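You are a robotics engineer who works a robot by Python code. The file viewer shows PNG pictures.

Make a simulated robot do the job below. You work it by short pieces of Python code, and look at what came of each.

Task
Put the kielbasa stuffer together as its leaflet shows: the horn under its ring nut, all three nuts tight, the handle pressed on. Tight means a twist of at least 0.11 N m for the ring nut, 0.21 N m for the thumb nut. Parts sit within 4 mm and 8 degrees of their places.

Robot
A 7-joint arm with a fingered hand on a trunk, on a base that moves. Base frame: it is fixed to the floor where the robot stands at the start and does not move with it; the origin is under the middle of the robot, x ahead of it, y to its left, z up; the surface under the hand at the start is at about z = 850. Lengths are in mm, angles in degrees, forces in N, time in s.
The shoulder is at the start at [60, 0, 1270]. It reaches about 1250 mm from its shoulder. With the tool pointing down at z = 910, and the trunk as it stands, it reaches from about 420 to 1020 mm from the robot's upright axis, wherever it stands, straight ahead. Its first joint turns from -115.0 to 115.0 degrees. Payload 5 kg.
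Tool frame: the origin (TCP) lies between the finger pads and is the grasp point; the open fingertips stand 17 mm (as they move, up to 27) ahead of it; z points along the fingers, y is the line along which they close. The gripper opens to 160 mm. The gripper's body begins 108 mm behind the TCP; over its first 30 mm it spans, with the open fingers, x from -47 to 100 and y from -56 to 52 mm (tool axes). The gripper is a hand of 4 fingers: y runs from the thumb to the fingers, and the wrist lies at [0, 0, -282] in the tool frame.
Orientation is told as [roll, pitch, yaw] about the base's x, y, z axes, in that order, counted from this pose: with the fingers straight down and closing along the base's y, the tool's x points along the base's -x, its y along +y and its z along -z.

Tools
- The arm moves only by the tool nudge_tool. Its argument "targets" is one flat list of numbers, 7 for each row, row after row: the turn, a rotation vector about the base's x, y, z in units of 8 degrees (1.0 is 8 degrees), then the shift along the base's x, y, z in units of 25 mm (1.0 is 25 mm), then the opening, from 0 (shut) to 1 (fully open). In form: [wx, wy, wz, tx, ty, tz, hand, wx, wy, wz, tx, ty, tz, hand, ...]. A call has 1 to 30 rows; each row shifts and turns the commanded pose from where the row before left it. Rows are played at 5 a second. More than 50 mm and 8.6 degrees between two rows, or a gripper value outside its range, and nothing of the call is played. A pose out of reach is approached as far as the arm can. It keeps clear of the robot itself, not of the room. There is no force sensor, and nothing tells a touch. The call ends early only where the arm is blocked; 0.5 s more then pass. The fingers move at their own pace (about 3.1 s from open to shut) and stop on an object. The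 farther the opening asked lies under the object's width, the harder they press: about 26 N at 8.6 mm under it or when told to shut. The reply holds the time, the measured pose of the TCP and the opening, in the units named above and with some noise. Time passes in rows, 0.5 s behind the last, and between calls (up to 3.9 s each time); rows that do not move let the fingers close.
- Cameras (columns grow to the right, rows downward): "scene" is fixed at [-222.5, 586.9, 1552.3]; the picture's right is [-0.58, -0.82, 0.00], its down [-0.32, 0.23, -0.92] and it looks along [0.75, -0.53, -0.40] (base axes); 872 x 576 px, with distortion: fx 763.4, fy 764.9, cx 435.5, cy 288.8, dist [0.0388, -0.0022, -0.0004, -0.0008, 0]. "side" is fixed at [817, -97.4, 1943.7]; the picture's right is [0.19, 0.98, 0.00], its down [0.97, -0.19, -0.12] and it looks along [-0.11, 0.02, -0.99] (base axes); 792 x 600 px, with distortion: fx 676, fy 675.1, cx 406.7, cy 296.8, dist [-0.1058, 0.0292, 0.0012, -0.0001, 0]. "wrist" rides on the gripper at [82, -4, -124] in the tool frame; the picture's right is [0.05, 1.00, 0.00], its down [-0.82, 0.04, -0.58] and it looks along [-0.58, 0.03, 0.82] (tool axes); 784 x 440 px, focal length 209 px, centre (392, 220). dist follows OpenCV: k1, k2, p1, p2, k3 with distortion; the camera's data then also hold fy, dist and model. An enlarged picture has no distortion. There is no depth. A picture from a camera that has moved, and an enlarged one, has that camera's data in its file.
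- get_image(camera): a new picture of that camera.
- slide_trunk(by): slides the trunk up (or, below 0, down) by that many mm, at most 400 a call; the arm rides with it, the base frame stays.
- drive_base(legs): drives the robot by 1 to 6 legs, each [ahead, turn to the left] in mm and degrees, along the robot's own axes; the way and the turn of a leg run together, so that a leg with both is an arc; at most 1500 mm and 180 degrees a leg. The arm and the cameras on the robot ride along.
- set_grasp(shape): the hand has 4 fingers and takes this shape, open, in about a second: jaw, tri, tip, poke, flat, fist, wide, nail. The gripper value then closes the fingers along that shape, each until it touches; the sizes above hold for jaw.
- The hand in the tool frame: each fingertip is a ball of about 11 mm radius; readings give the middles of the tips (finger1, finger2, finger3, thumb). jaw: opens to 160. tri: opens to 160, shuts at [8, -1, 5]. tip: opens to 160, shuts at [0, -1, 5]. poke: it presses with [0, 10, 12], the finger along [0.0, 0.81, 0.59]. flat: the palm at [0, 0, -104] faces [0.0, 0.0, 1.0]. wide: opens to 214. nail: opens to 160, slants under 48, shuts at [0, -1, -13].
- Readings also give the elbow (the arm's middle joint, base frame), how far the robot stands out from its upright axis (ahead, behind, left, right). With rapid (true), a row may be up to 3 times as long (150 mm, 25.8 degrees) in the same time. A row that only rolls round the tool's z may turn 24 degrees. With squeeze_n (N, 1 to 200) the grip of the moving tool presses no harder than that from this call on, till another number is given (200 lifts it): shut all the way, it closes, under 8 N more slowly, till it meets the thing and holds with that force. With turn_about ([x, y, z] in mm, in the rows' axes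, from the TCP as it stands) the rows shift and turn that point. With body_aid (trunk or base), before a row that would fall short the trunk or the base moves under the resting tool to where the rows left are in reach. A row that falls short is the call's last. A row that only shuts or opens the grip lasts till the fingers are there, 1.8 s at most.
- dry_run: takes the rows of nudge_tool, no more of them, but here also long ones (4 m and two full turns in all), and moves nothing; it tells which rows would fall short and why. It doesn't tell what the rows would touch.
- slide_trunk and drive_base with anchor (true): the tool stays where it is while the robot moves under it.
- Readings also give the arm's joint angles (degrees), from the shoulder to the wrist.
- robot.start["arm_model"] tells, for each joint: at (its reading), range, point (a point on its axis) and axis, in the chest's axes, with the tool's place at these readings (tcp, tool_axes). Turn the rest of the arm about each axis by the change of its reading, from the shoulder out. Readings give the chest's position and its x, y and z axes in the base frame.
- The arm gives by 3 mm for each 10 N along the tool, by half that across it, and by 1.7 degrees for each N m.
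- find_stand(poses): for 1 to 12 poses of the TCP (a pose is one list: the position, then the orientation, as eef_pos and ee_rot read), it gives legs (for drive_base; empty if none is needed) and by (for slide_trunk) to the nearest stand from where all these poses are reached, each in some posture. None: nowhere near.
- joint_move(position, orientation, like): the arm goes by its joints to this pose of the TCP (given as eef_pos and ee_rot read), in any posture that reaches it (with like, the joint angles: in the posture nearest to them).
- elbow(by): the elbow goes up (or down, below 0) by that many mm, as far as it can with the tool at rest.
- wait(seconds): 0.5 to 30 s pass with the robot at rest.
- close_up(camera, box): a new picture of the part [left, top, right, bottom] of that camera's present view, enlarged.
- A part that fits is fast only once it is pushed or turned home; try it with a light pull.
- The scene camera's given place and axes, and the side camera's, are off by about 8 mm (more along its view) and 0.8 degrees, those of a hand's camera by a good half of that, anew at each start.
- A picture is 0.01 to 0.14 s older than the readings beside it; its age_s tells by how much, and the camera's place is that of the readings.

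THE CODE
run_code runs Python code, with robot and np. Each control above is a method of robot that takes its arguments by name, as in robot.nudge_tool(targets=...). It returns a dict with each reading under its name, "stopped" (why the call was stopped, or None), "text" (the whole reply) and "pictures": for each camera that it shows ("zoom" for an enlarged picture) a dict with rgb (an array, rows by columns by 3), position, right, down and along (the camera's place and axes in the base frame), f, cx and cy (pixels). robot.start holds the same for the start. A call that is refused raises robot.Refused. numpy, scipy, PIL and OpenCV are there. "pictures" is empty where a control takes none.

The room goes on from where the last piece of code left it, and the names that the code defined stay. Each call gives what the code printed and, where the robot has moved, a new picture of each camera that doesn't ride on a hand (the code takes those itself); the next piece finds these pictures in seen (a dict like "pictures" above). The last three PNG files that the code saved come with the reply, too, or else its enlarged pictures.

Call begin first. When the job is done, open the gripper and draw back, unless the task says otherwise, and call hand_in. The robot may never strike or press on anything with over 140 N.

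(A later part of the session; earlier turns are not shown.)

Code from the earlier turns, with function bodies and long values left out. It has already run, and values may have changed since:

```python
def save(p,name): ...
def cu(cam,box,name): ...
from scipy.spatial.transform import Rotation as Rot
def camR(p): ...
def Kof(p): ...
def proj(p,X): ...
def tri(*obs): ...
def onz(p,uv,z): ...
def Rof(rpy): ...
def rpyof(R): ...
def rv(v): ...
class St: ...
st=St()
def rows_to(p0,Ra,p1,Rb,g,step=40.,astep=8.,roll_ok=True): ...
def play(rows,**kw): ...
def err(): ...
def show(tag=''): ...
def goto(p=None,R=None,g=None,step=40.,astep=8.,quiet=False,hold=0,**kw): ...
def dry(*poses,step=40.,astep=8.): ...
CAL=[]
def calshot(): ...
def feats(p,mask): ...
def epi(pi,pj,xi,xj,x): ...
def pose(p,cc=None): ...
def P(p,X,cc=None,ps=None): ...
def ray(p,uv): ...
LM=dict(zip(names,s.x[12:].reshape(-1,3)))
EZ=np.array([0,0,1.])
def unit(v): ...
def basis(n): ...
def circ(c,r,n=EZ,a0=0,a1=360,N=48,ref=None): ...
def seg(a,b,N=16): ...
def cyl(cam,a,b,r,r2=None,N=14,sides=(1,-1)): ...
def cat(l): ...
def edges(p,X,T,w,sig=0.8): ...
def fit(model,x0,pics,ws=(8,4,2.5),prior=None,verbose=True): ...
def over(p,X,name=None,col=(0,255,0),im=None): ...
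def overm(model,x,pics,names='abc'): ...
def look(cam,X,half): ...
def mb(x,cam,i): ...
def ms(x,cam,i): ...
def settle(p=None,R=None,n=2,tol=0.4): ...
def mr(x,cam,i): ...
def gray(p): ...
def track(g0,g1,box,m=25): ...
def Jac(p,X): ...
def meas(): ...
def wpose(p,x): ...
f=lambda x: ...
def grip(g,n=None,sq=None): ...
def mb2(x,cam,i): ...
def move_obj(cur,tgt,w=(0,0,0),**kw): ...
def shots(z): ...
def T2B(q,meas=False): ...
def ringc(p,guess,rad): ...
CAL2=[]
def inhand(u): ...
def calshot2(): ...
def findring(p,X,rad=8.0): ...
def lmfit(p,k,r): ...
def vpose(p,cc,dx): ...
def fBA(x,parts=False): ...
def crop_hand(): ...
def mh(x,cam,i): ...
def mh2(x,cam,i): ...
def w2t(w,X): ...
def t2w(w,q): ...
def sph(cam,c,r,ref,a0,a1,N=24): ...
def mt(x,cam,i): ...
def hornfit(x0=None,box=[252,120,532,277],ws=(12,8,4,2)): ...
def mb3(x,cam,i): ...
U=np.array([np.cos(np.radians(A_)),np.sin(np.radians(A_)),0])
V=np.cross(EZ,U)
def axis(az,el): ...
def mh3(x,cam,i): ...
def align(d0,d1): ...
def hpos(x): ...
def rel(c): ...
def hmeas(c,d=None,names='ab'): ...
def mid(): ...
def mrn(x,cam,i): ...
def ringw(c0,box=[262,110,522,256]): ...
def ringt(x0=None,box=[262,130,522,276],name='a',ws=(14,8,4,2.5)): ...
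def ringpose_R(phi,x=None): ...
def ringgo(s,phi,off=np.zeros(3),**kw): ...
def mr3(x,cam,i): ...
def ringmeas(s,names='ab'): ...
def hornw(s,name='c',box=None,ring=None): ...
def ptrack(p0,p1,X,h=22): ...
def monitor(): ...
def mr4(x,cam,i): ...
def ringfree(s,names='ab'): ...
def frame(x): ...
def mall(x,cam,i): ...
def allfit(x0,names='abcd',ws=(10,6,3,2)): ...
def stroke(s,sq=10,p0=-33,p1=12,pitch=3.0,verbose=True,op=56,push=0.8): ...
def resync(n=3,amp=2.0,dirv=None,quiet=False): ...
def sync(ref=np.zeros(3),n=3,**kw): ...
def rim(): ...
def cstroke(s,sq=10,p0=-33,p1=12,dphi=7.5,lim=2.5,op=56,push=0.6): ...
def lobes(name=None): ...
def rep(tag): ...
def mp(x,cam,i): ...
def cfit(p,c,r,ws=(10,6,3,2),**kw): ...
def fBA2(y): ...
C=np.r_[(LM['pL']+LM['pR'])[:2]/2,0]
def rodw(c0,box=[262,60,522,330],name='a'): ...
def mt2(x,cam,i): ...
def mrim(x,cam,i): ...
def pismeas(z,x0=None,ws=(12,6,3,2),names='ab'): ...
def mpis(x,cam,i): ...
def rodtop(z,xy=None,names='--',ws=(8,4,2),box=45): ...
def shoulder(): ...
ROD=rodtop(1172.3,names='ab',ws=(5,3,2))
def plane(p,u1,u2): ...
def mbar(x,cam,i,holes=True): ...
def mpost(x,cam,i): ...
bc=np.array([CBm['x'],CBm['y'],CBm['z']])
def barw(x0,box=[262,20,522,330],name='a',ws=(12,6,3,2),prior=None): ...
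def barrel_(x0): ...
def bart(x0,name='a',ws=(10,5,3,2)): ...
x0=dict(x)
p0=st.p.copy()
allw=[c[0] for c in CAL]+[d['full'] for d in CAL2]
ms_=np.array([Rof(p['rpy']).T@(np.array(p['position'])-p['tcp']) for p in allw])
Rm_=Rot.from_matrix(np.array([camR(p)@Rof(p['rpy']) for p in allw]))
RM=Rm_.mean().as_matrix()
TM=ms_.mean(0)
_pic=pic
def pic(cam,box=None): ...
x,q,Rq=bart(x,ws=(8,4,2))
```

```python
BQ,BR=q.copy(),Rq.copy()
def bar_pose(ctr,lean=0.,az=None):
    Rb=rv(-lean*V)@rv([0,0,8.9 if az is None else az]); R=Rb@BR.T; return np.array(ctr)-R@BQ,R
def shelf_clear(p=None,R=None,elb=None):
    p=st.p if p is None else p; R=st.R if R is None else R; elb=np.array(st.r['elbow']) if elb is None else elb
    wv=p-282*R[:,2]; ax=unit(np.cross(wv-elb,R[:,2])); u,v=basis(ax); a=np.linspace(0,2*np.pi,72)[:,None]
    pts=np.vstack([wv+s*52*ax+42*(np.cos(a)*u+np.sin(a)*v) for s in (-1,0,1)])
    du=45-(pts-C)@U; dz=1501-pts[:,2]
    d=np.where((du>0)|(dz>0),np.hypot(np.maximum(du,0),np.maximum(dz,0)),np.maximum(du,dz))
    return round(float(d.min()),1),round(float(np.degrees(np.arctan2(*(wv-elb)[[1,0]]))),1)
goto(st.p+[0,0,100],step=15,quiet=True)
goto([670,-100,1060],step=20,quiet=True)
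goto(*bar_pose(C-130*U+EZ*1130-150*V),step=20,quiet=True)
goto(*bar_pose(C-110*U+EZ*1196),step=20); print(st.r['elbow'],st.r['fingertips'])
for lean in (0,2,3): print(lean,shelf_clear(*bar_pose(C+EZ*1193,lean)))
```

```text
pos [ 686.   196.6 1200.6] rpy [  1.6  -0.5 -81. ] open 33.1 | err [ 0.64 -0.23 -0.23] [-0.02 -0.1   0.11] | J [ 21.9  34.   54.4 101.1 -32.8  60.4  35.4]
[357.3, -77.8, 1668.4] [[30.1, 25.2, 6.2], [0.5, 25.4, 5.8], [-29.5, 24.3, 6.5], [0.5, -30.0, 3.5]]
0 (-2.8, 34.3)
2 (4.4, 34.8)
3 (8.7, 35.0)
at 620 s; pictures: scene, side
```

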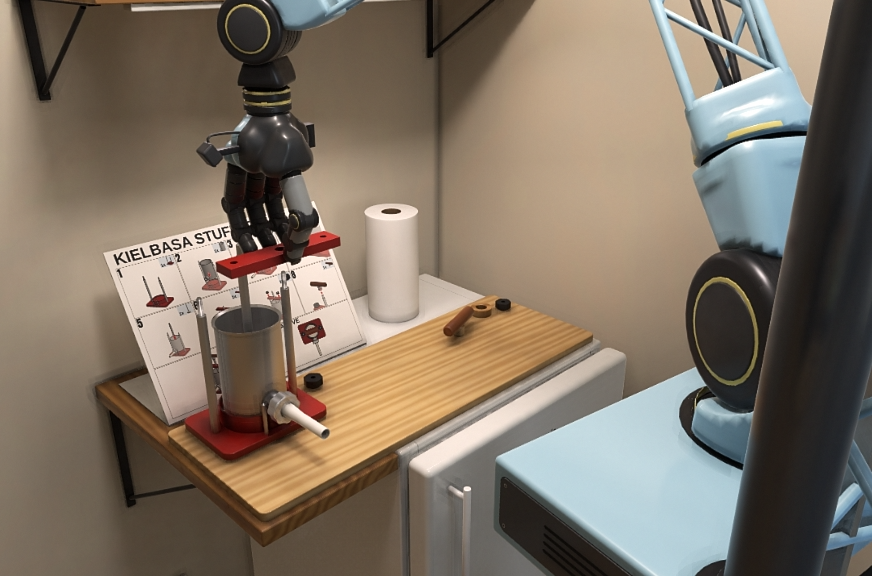

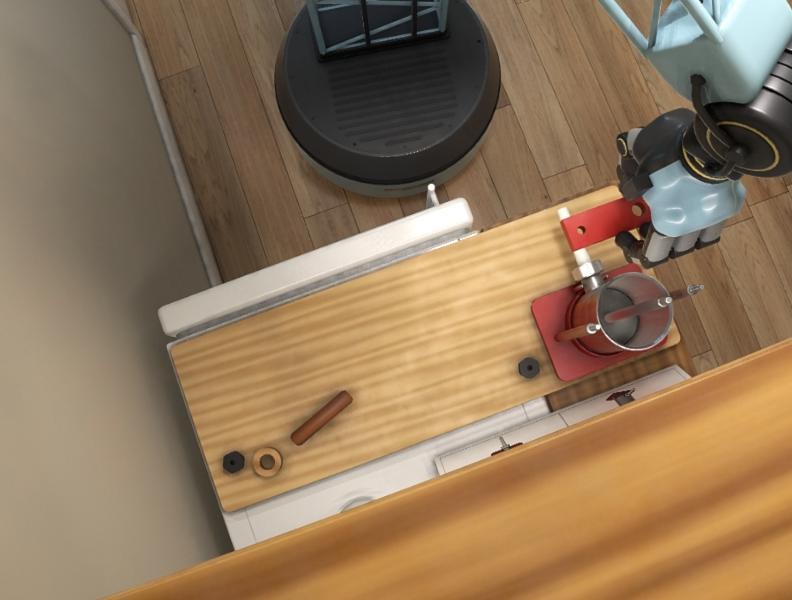

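```python
r=robot.elbow(by=80); st.r=r; print(r['stopped'],r['elbow']); show()
for lean in (0,2,3,4): print(lean,shelf_clear(*bar_pose(C+EZ*1193,lean)))
sync()
print(st.r['elbow'])
```

```text
None [317.8, 13.8, 1705.7]
 pos [ 685.7  196.7 1200.2] rpy [  1.6  -0.4 -81. ] open 33.1 | err [ 0.34 -0.13 -0.63] [ 0.08 -0.08  0.11] | J [  1.1  25.5  24.2 101.1 -13.4  54.7  19.7]
0 (2.5, 23.2)
2 (10.8, 23.5)
3 (15.2, 23.7)
4 (19.7, 23.8)
free-air error (U,V,z) [ 0.58  0.45 -1.33] rot [ 0.07 -0.09  0.11]
[316.0, 13.9, 1703.9]
at 625 s; pictures: scene, side
```

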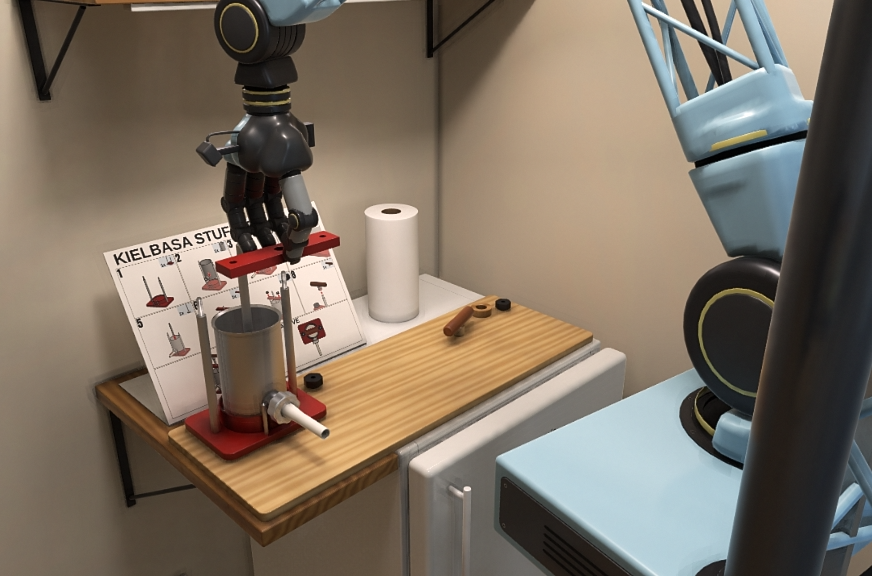

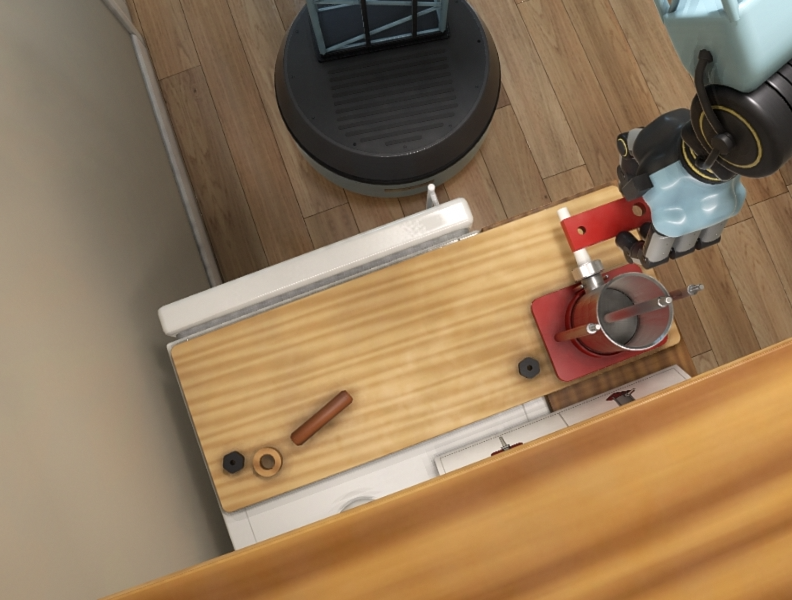

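```python
RODXY=np.r_[ROD[:2],0]
goto(*bar_pose(RODXY-50*U+EZ*1194,4),step=12,astep=2,hold=2); print(shelf_clear())
goto(*bar_pose(RODXY+EZ*1194,4),step=8,hold=4); print(shelf_clear(),st.r['elbow'])
def mbar2(x,cam,i):
    c=np.array([x['x'],x['y'],x['z']]); Rb=rv([x['tx'],x['ty'],0])@rv([0,0,x['a']]); u,v,n=Rb.T; L,W,T=87.9,18.72,13.5; l=[]
    if i==0:
        l+=[circ(c+72*v,4.85,n=n,N=16),seg(c+L*v-15*u,c+L*v+15*u,8),seg(c+L*v-15*u-n*T,c+L*v+15*u-n*T,8),seg(c+W*u+50*v,c+W*u+84*v,10)]
        for dz in (0,T): l+=[seg(c-W*u+30*v-n*dz,c-W*u+84*v-n*dz,14),seg(c-W*u-45*v-n*dz,c-W*u-84*v-n*dz,12)]
    if i==1:
        l+=[circ(c-72*v,4.85,n=n,N=20),seg(c-L*v-15*u,c-L*v+15*u,8)]
        for s in (1,-1): l+=[seg(c+s*W*u-48*v,c+s*W*u-84*v,12)]
        l+=[seg(c-W*u-48*v,c-W*u-20*v,8)]
    return cat(l)
def barmeas(names='ab',ws=(10,5,3,2)):
    c0=T2B(BQ); Rb=st.R@BR; az=np.degrees(np.arctan2(Rb[1,0],Rb[0,0])); w0=np.degrees(Rot.from_matrix(Rb@rv([0,0,-az])).as_rotvec())
    a=look('scene',c0,75); b=look('side',c0-30*V,62)
    x=fit(mbar2,dict(x=c0[0],y=c0[1],z=c0[2],a=az,tx=w0[0],ty=w0[1]),[a,b],ws=ws,prior=dict(tx=.3,ty=.3)); overm(mbar2,x,[a,b],names)
    c=np.array([x['x'],x['y'],x['z']]); Rb=rv([x['tx'],x['ty'],0])@rv([0,0,x['a']]); print('bar - expected',c-c0); return c,Rb
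c,Rb=barmeas(); e=c-13.5*Rb[:,2]-ROD; print('hole underside - rod top',e)
save(pic('wrist',[252,20,532,320]),'c.png')
```

```text
pos [ 743.2  204.5 1199. ] rpy [  5.2  -0.7 -81. ] open 33.1 | err [-0.97 -1.08  0.07] [-0.28  0.27  0.13] | J [ -0.5  29.6  22.7  94.5 -15.7  53.8  20. ]
(66.4, 26.4)
 pos [ 794.5  212.7 1196.8] rpy [  5.2  -0.7 -81. ] open 32.0 | err [ 0.94 -0.66 -2.13] [-0.28  0.27  0.13] | J [ -1.8  34.9  21.7  85.5 -16.5  57.5  19. ]
(18.4, 25.7) [384.2, 27.4, 1657.1]
{'x': 793.43, 'y': 211.19, 'z': 1191.56, 'a': 8.76, 'tx': -0.01, 'ty': -4.68} med res 0.22 n 160
bar - expected [ 1.18 -1.8  -2.44]
hole underside - rod top [ 2.28 -1.8   5.85]
at 629 s; pictures: scene, side, a.png, b.png, c.png
```

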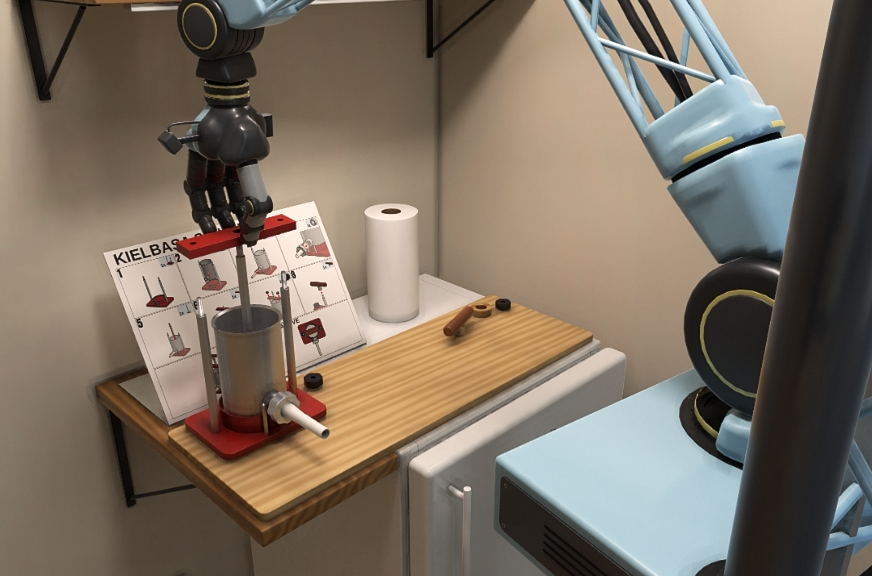

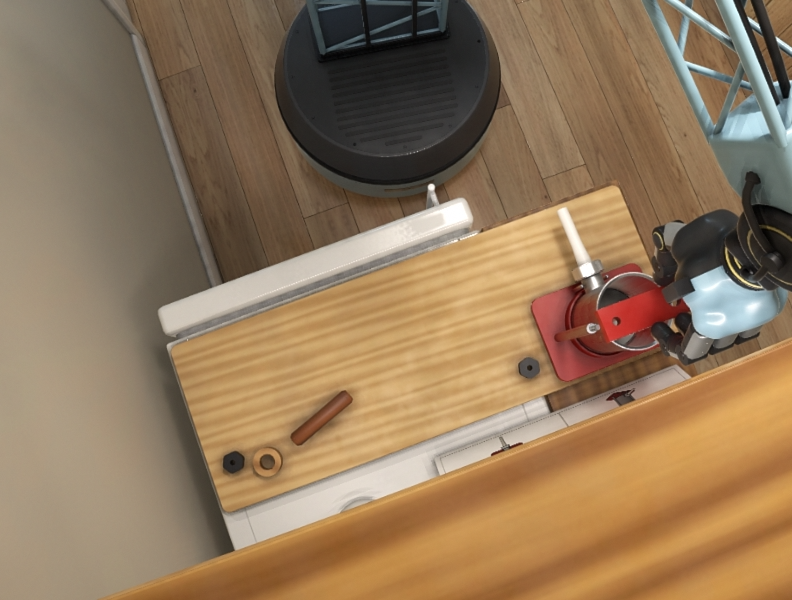

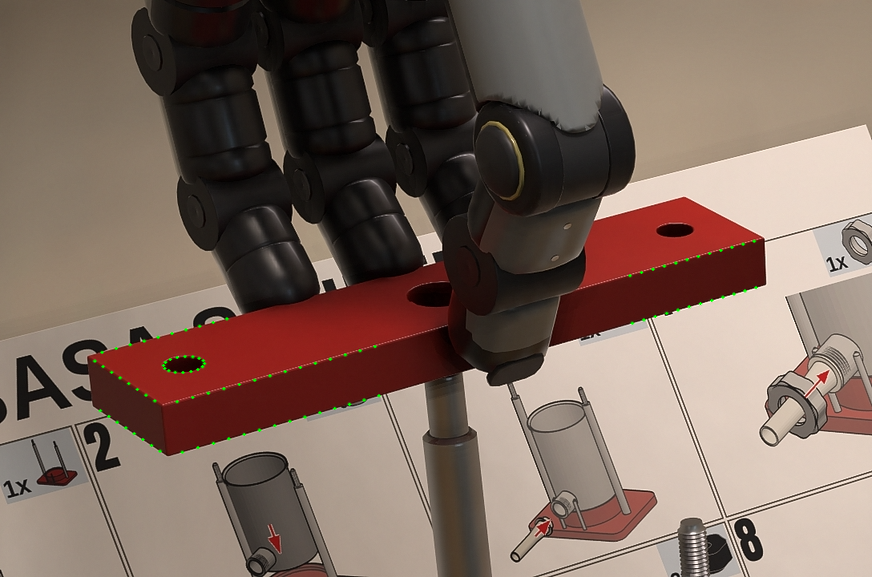

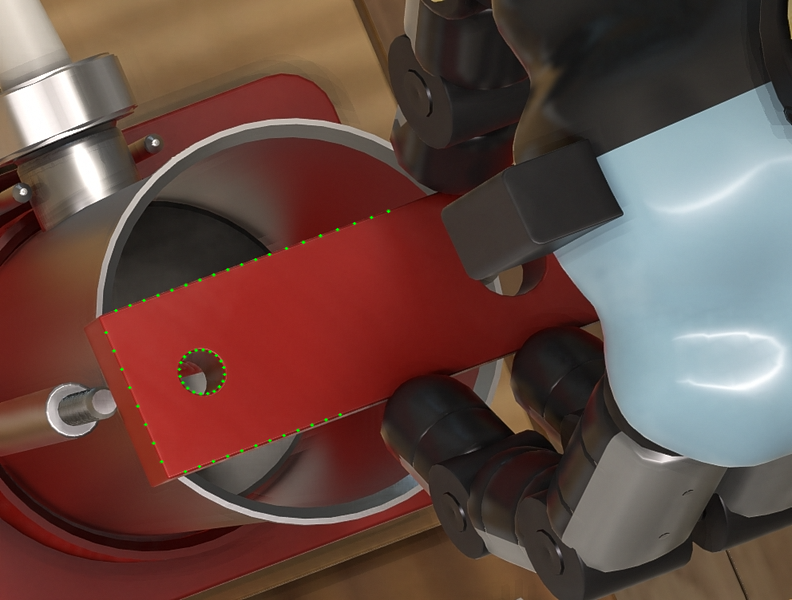

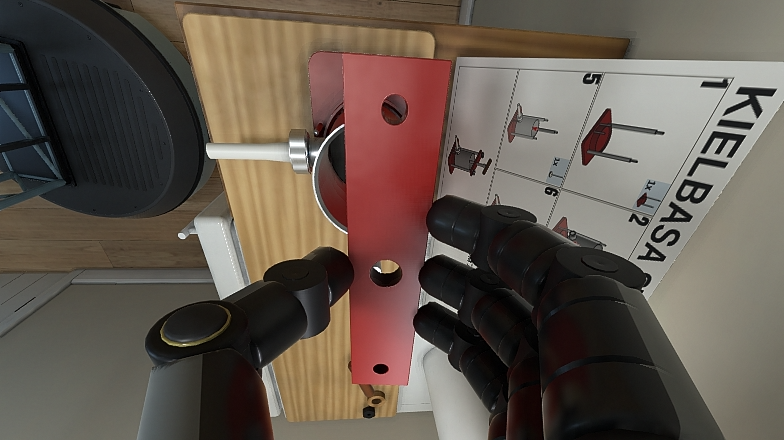

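```python
def barmove(c,Rb,z,lean,xy=None,az=8.9,**kw):
    """bring the hole's mid-depth onto the axis, top face at z"""
    Rt=rv(-lean*V)@rv([0,0,az]); m=c-6.75*Rb[:,2]; xy=RODXY if xy is None else xy
    move_obj(m,xy+EZ*(z-6.75),Rt@Rb.T,**kw); print('   shelf',shelf_clear())
barmove(c,Rb,1189,4,step=2,hold=3)
c,Rb=barmeas('--'); print('off',c-6.75*Rb[:,2]-ROD)
barmove(c,Rb,1171,2,step=3,hold=3)
c,Rb=barmeas(); print('off',c-6.75*Rb[:,2]-ROD)
save(pic('wrist',[322,170,462,249]),'c.png')
```

```text
pos [ 792.   213.  1196.5] rpy [  4.8  -0.1 -81. ] open 32.0 | err [-0.   -2.01  0.12] [-0.37  0.03 -0.03] | J [ -1.7  35.2  22.   85.4 -16.   57.8  18.8]
   shelf (18.1, 25.7)
{'x': 791.44, 'y': 213.17, 'z': 1189.36, 'a': 8.75, 'tx': 0.4, 'ty': -4.09} med res 0.23 n 160
bar - expected [ 0.81 -1.52 -2.1 ]
off [-0.33  0.23 10.37]
 pos [ 793.   212.9 1180. ] rpy [  2.8   0.2 -81.1] open 31.9 | err [ 0.17 -1.91  2.02] [-0.3  -0.06 -0.27] | J [ -1.7  36.9  21.8  84.7 -15.6  58.5  18.4]
   shelf (18.7, 25.3)
{'x': 791.34, 'y': 212.17, 'z': 1171.54, 'a': 8.72, 'tx': 0.46, 'ty': -2.35} med res 0.21 n 160
bar - expected [ 0.06 -2.3  -1.58]
off [-0.63 -0.77 -7.46]
at 632 s; pictures: scene, side, a.png, b.png, c.png
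```

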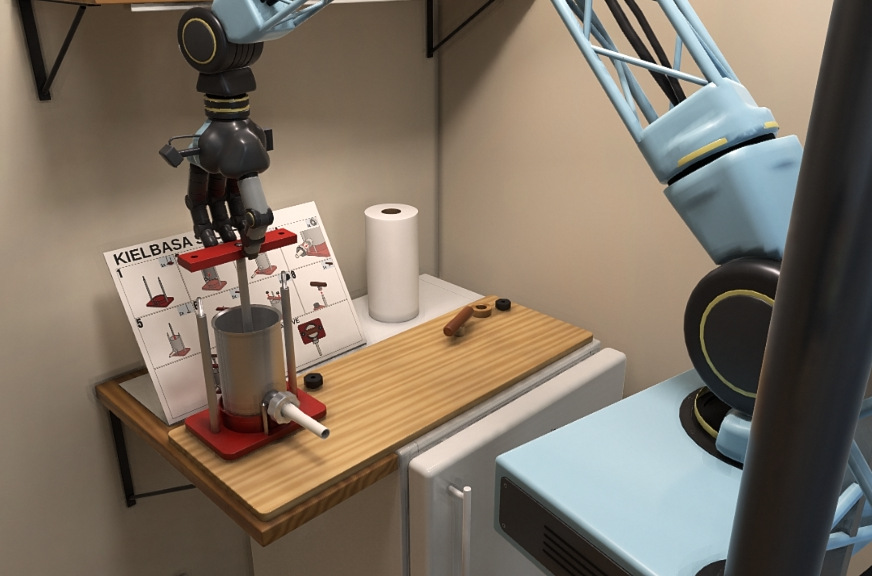

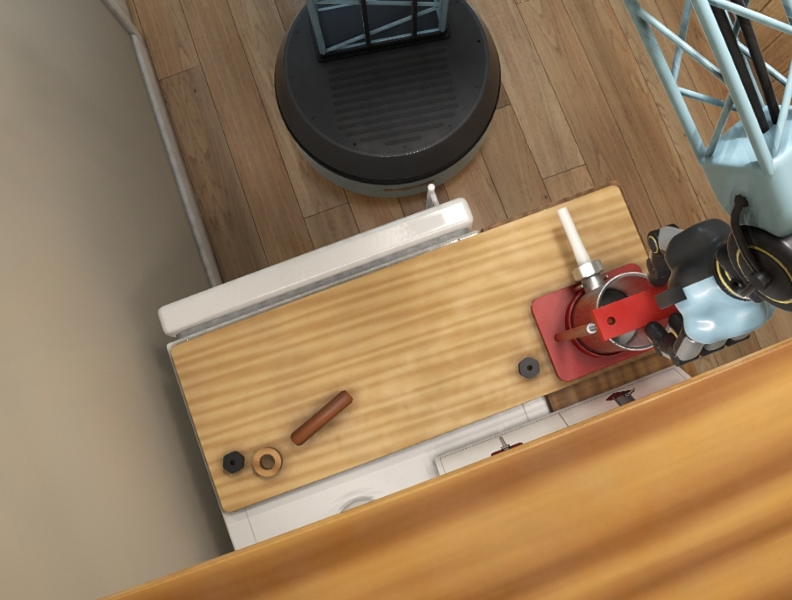

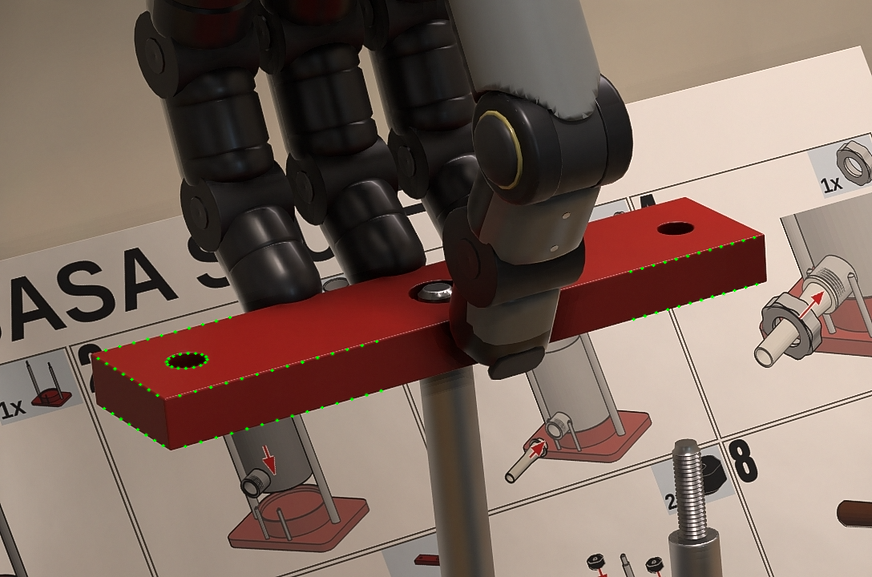

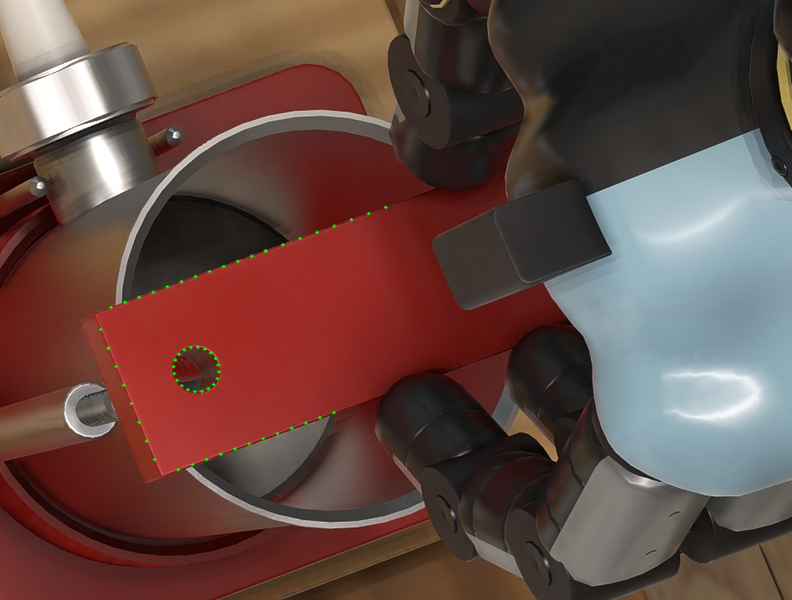

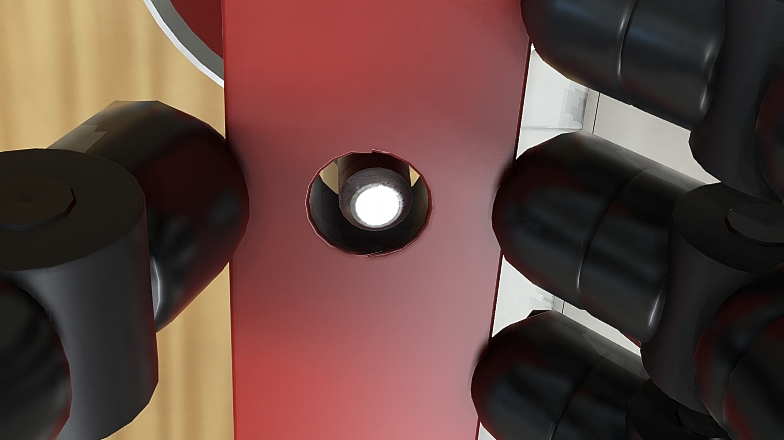

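```python
barmove(c,Rb,1169,1,xy=RODXY+0.3*U,step=2,hold=2)
goto(st.p-EZ*18,step=2,hold=3)
c,Rb=barmeas('--'); print('off',c-6.75*Rb[:,2]-ROD)
barmove(c,Rb,1126,0,xy=C,step=4,hold=3)
c,Rb=barmeas()
def holes(c,Rb):
    for k,s in (('pL',1),('pR',-1)):
        e=c+s*72*Rb[:,1]-13.5*Rb[:,2]-LM[k]; print(k,'hole - stud (U,V,z)',np.array([e@U,e@V,e[2]]))
holes(c,Rb); save(pic('wrist',[322,50,462,129]),'c.png')
```

```text
pos [ 795.   214.2 1175.8] rpy [  1.3   0.5 -81.1] open 32.2 | err [ 0.93 -1.49  0.41] [ 0.07  0.1  -0.44] | J [ -1.7  38.   22.   83.1 -15.1  60.2  17.9]
   shelf (14.6, 25.8)
 pos [ 793.1  213.7 1156.8] rpy [  1.3   0.5 -81.1] open 32.2 | err [-0.97 -1.99 -0.59] [ 0.07  0.1  -0.44] | J [ -2.   39.   21.5  84.  -15.5  58.5  18.2]
{'x': 792.7, 'y': 213.98, 'z': 1149.95, 'a': 8.76, 'tx': 0.56, 'ty': -1.18} med res 0.2 n 160
bar - expected [ 0.3  -1.35 -2.62]
off [  0.59   1.06 -29.06]
 pos [ 795.   214.1 1133.5] rpy [  0.   -0.3 -80.5] open 32.2 | err [ 1.11 -1.21  0.1 ] [-0.37  0.07  0.03] | J [ -2.1  41.2  21.8  83.2 -16.9  58.9  18.6]
   shelf (48.3, 26.6)
{'x': 792.99, 'y': 213.25, 'z': 1127.05, 'a': 9.34, 'tx': -0.36, 'ty': 0.02} med res 0.24 n 160
bar - expected [ 0.86 -1.64 -1.56]
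pL hole - stud (U,V,z) [-0.01 -0.3   4.7 ]
pR hole - stud (U,V,z) [ 1.1  -0.59  5.58]
at 638 s; pictures: scene, side, a.png, b.png, c.png
```

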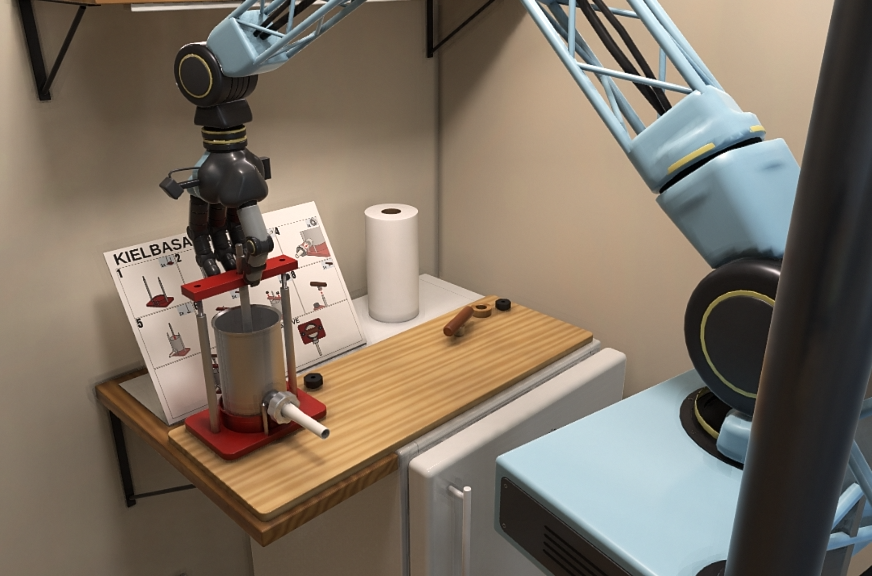

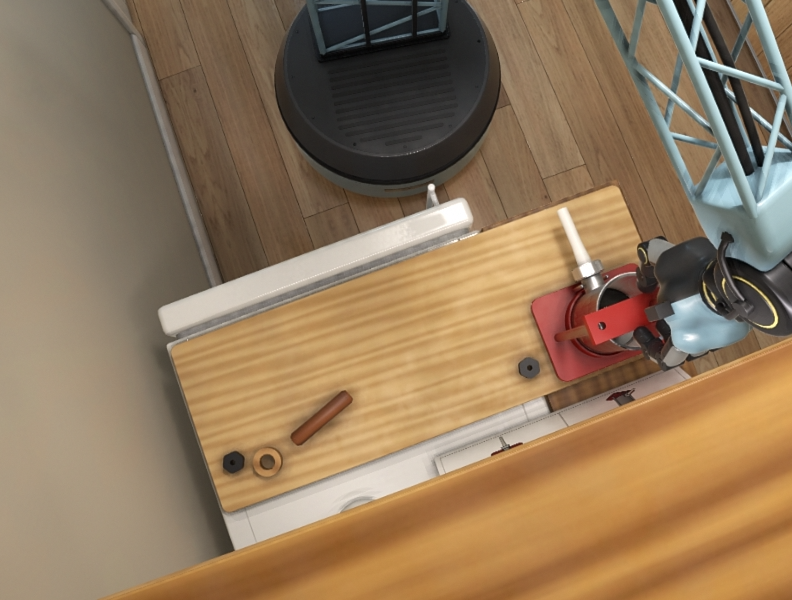

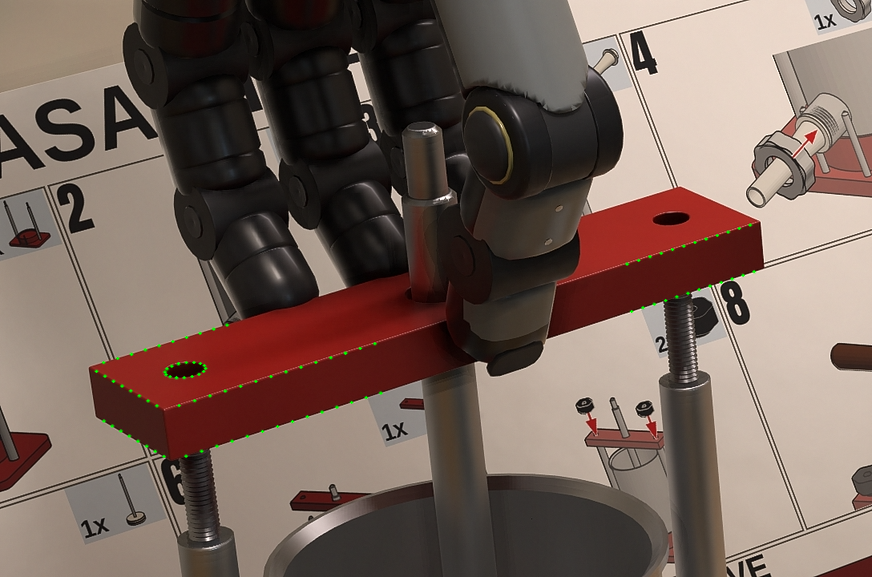

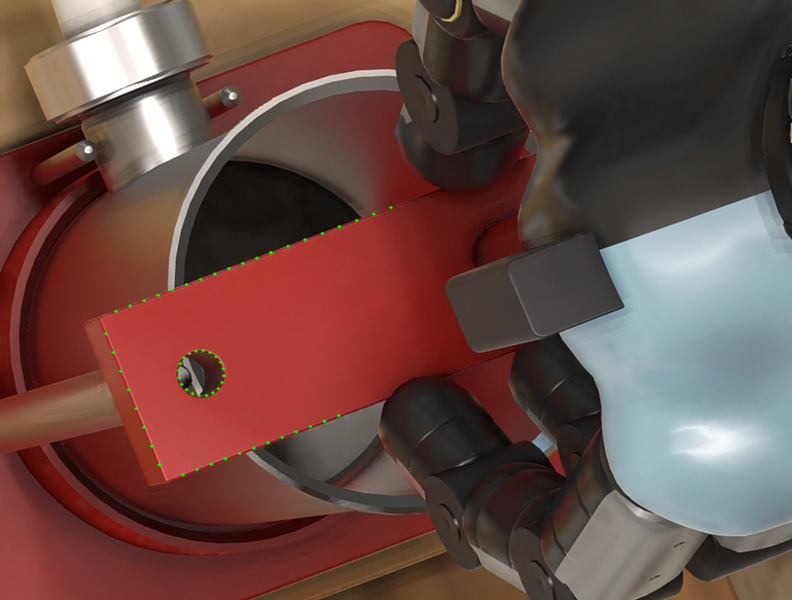

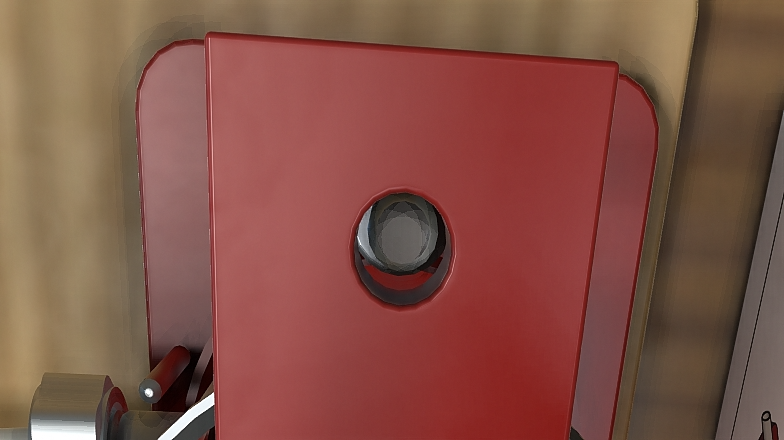

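```python
goto(st.p-0.5*U+0.4*V-EZ*3,rv([0.25,0,-0.4])@st.R,step=2,hold=1,quiet=True)
goto(st.p-EZ*9,step=1.5,hold=3)
c,Rb=barmeas('--'); holes(c,Rb)
if c[2]<1117:
    goto(st.p-EZ*(c[2]-1094.0),step=2,hold=3)
    c,Rb=barmeas('a-'); holes(c,Rb); print(st.r['fingertips'])
```

```text
pos [ 793.7  213.4 1121.6] rpy [  0.1   0.  -81. ] open 33.0 | err [ 0.36 -2.23  0.2 ] [-0.31  0.03 -0.07] | J [ -2.1  41.5  21.6  84.3 -16.9  57.1  19.1]
{'x': 791.83, 'y': 213.81, 'z': 1115.02, 'a': 9.15, 'tx': -0.05, 'ty': -0.23} med res 0.24 n 160
bar - expected [ 0.26 -1.43 -1.59]
pL hole - stud (U,V,z) [-0.76  0.5  -7.  ]
pR hole - stud (U,V,z) [-0.13  0.2  -6.79]
 pos [ 794.5  214.7 1101. ] rpy [  0.1   0.  -81. ] open 33.1 | err [ 1.16 -0.93  0.62] [-0.31  0.03 -0.07] | J [ -2.4  42.8  21.1  84.8 -17.2  55.3  19.4]
{'x': 792.14, 'y': 214.15, 'z': 1094.68, 'a': 9.28, 'tx': 0.18, 'ty': -0.26} med res 0.24 n 158
bar - expected [ 0.57 -1.09 -0.91]
pL hole - stud (U,V,z) [ -0.55   0.84 -27.06]
pR hole - stud (U,V,z) [  0.41   0.54 -27.41]
[[30.1, 25.2, 6.2], [0.3, 24.5, 6.6], [-30.0, 25.1, 6.1], [-0.2, -31.1, 3.6]]
at 643 s; pictures: scene, side, a.png
```

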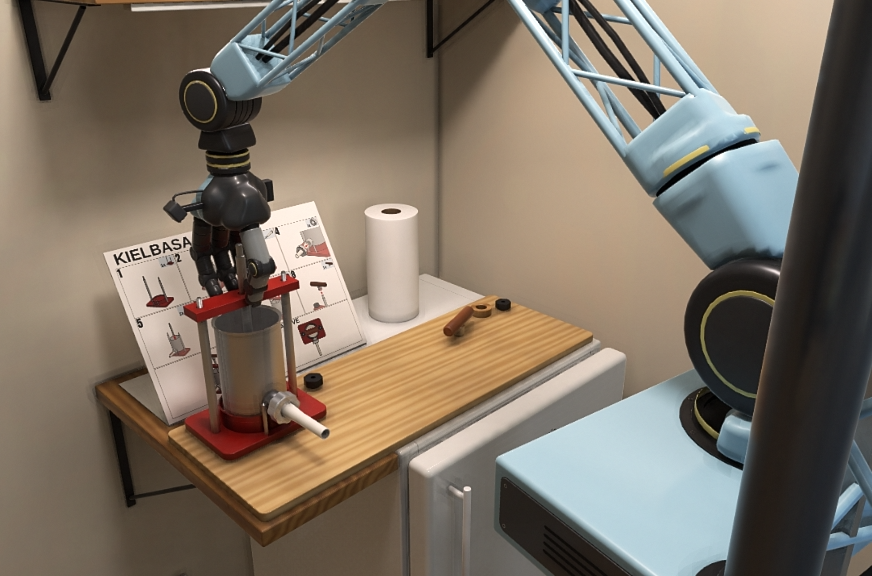

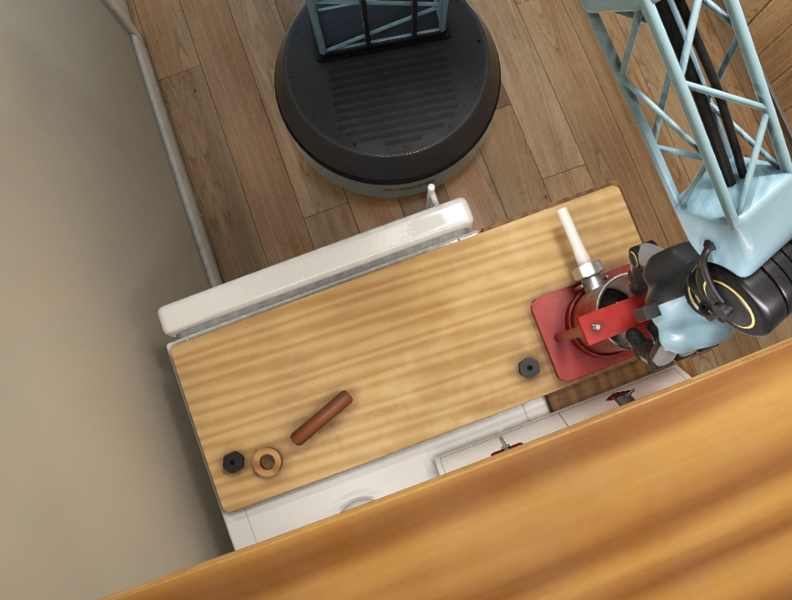

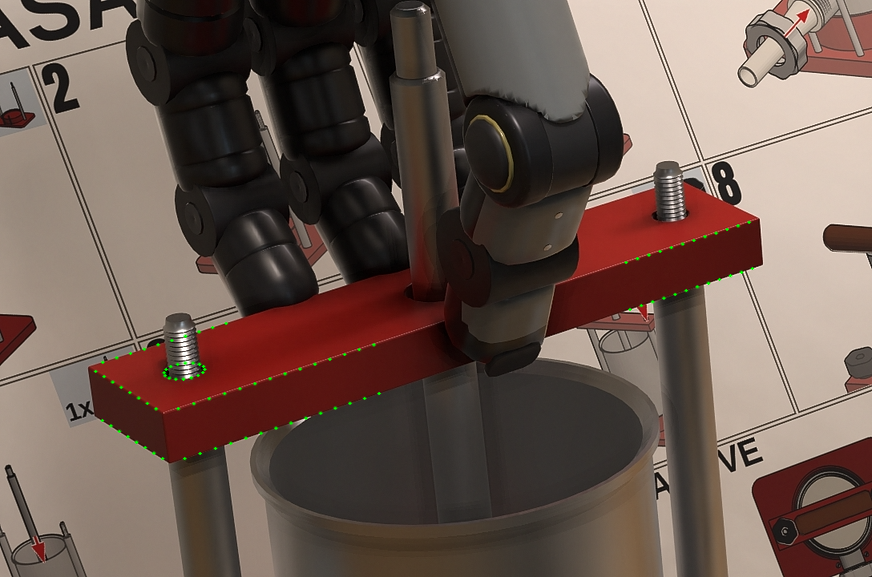

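```python
goto(st.p-EZ*2.5,step=1.5,hold=2); c,Rb=barmeas('--',ws=(14,8,4,2))
goto(st.p+EZ*2.5,step=1.5,hold=1,quiet=True)
grip(0,2,sq=8); grip(62/160,3)
goto(st.p+EZ*38,step=10,quiet=True)
goto(st.p-V*150,step=20,quiet=True)
goto(st.p-U*90-V*60,step=25,quiet=True); sync()
nA=LM['nA']; 
a=look('scene',nA-EZ*8,38); b=look('side',nA,42); save(a,'a.png'); save(b,'b.png')
save(look('scene',C+EZ*1095,85),'c.png')
```

```text
pos [ 794.3  214.4 1100.6] rpy [  0.1   0.  -81. ] open 33.2 | err [ 0.96 -1.23  2.72] [-0.31  0.03 -0.07] | J [ -2.4  42.8  21.1  84.9 -17.2  55.3  19.4]
{'x': 791.93, 'y': 213.91, 'z': 1094.63, 'a': 9.22, 'tx': 0.12, 'ty': 0.14} med res 0.22 n 157
bar - expected [ 0.36 -1.33  1.54]
open 34.0 tips [[30.3, 26.1, 6.0], [0.3, 24.5, 6.6], [-30.0, 26.7, 6.0], [0.7, -30.6, 3.9]]
open 61.6 tips [[30.1, 40.9, 5.5], [-0.4, 40.5, 5.9], [-30.3, 40.7, 5.6], [-0.4, -43.8, 4.3]]
free-air error (U,V,z) [ 0.68 -2.08 -0.84] rot [-0.2  -0.02 -0.17]
at 655 s; pictures: scene, side, a.png, b.png, c.png
```

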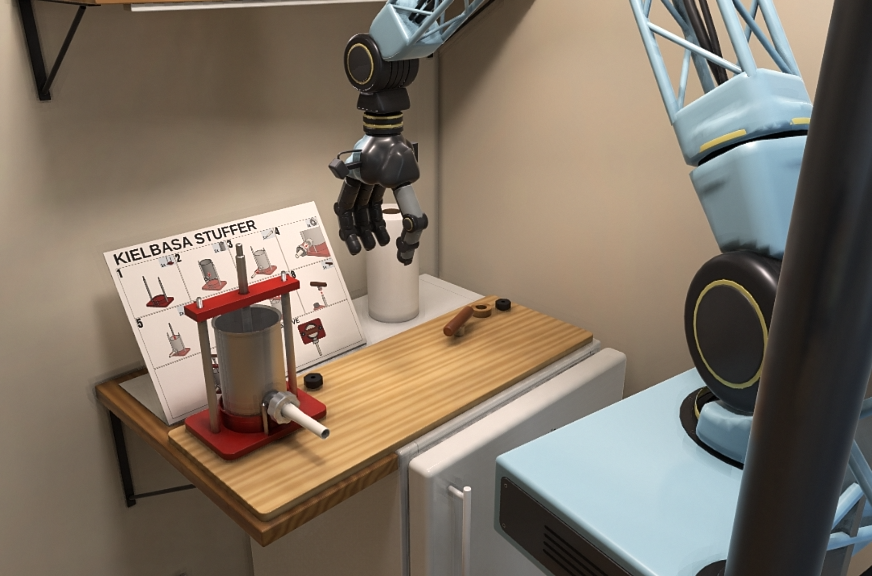

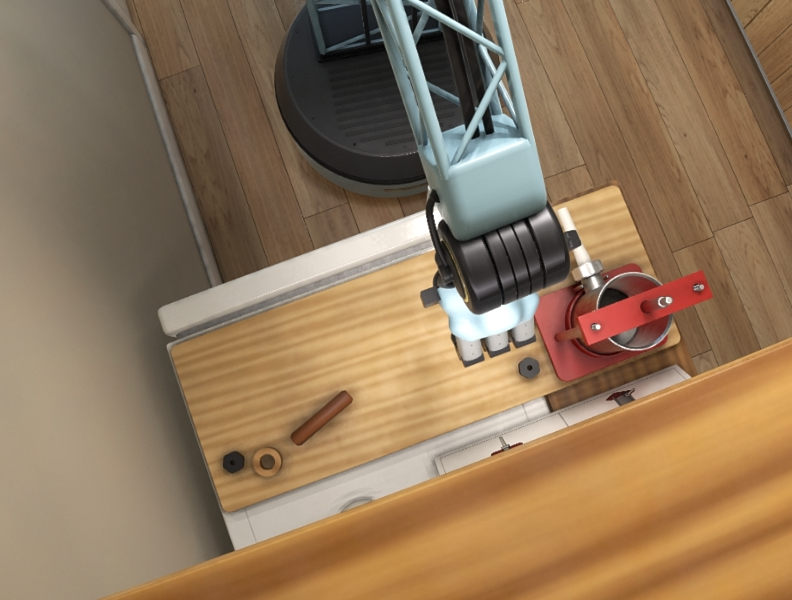

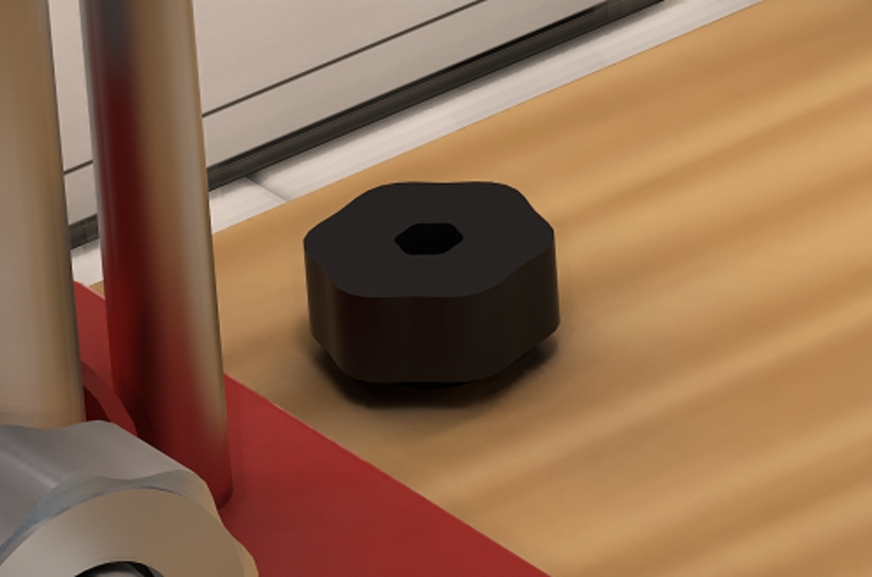

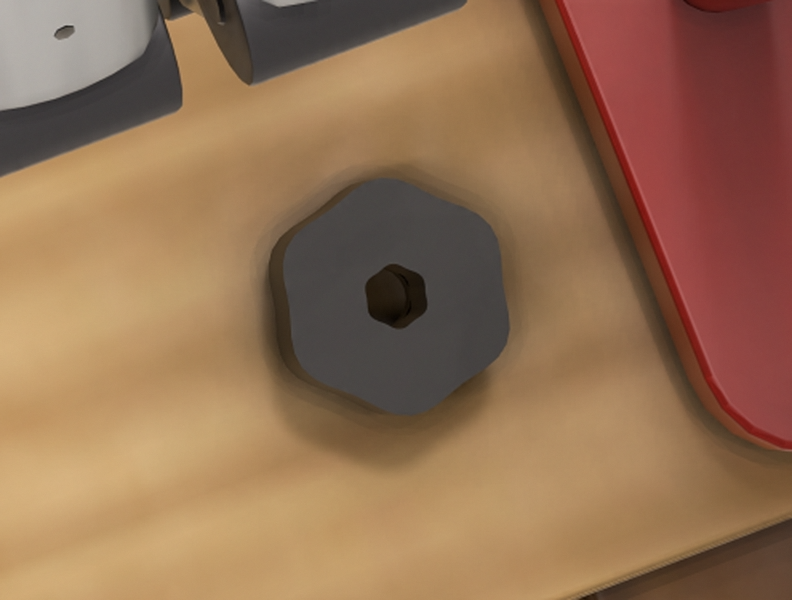

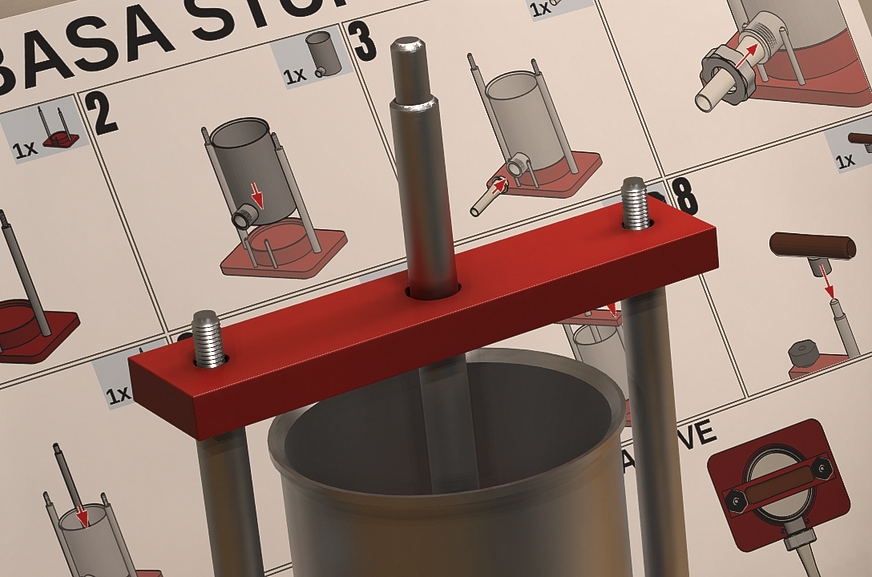

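```python
def uv_(X): e=np.array(X)-C; return np.array([e@U,e@V,X[2]])
def mnut(x,cam,i,top_only=False):
    c=np.array([x['x'],x['y'],x['z']]); Rb=rv([x.get('tx',0),x.get('ty',0),0]); th=np.radians(np.arange(0,360,4.)); ph=th+np.radians(x['a'])
    def outline(r0,amp,dz,step=1):
        r=r0+amp*np.cos(6*th); dr=-6*amp*np.sin(6*th); e=np.c_[np.cos(ph),np.sin(ph),0*ph]; t=np.c_[-np.sin(ph),np.cos(ph),0*ph]
        X=c+(e*r[:,None]-EZ*dz)@Rb.T; T=(t*r[:,None]+e*dr[:,None])@Rb.T; return X[::step],(T/np.linalg.norm(T,axis=1)[:,None])[::step],(e@Rb.T)[::step]
    X,T,e=outline(x['r'],x['amp'],0); l=[(X,T)]
    X,T,e=outline(x['rh'],x['amp']*x['rh']/x['r'],0,3); l.append((X,T))
    if 'T' in x and i==0:
        X,T,e=outline(x['r'],x['amp'],x['T']); k=np.argsort(-(np.c_[np.cos(th+np.radians(x.get('a0',0))),np.sin(th+np.radians(x.get('a0',0)))]@(cam-c)[:2]))[:36]; l.append((X[k],T[k]))
    return cat(l)
X=onz(b,(385,178),884)-nA; a0=np.degrees(np.arctan2(X[1],X[0]))%60; print(a0)
NA=fit(mnut,dict(x=nA[0],y=nA[1],z=nA[2],a=a0,r=16,amp=.7,rh=4.3,T=13,a0=a0),[a,b],ws=(6,4,2),prior=dict(a0=1e-4)); overm(mnut,NA,[a,b],'a-')
print('nut A',uv_([NA['x'],NA['y'],NA['z']]),'nut B',uv_(LM['nB']))
sw=pic('side',[110,20,330,400]); save(sw,'b.png')
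a2=look('scene',LM['nB']-EZ*8,38); b2=look('side',LM['nB'],42); save(b2,'c.png')
```

```text
53.04723432682954
{'x': 840.63, 'y': 87.79, 'z': 883.49, 'a': 55.16, 'r': 15.94, 'amp': 0.75, 'rh': 4.32, 'T': 12.92, 'a0': 53.05} med res 0.24 n 285
nut A [  28.1  -131.71  883.49] nut B [   6.72 -614.45  883.73]
at 655 s; pictures: a.png, b.png, c.png
```

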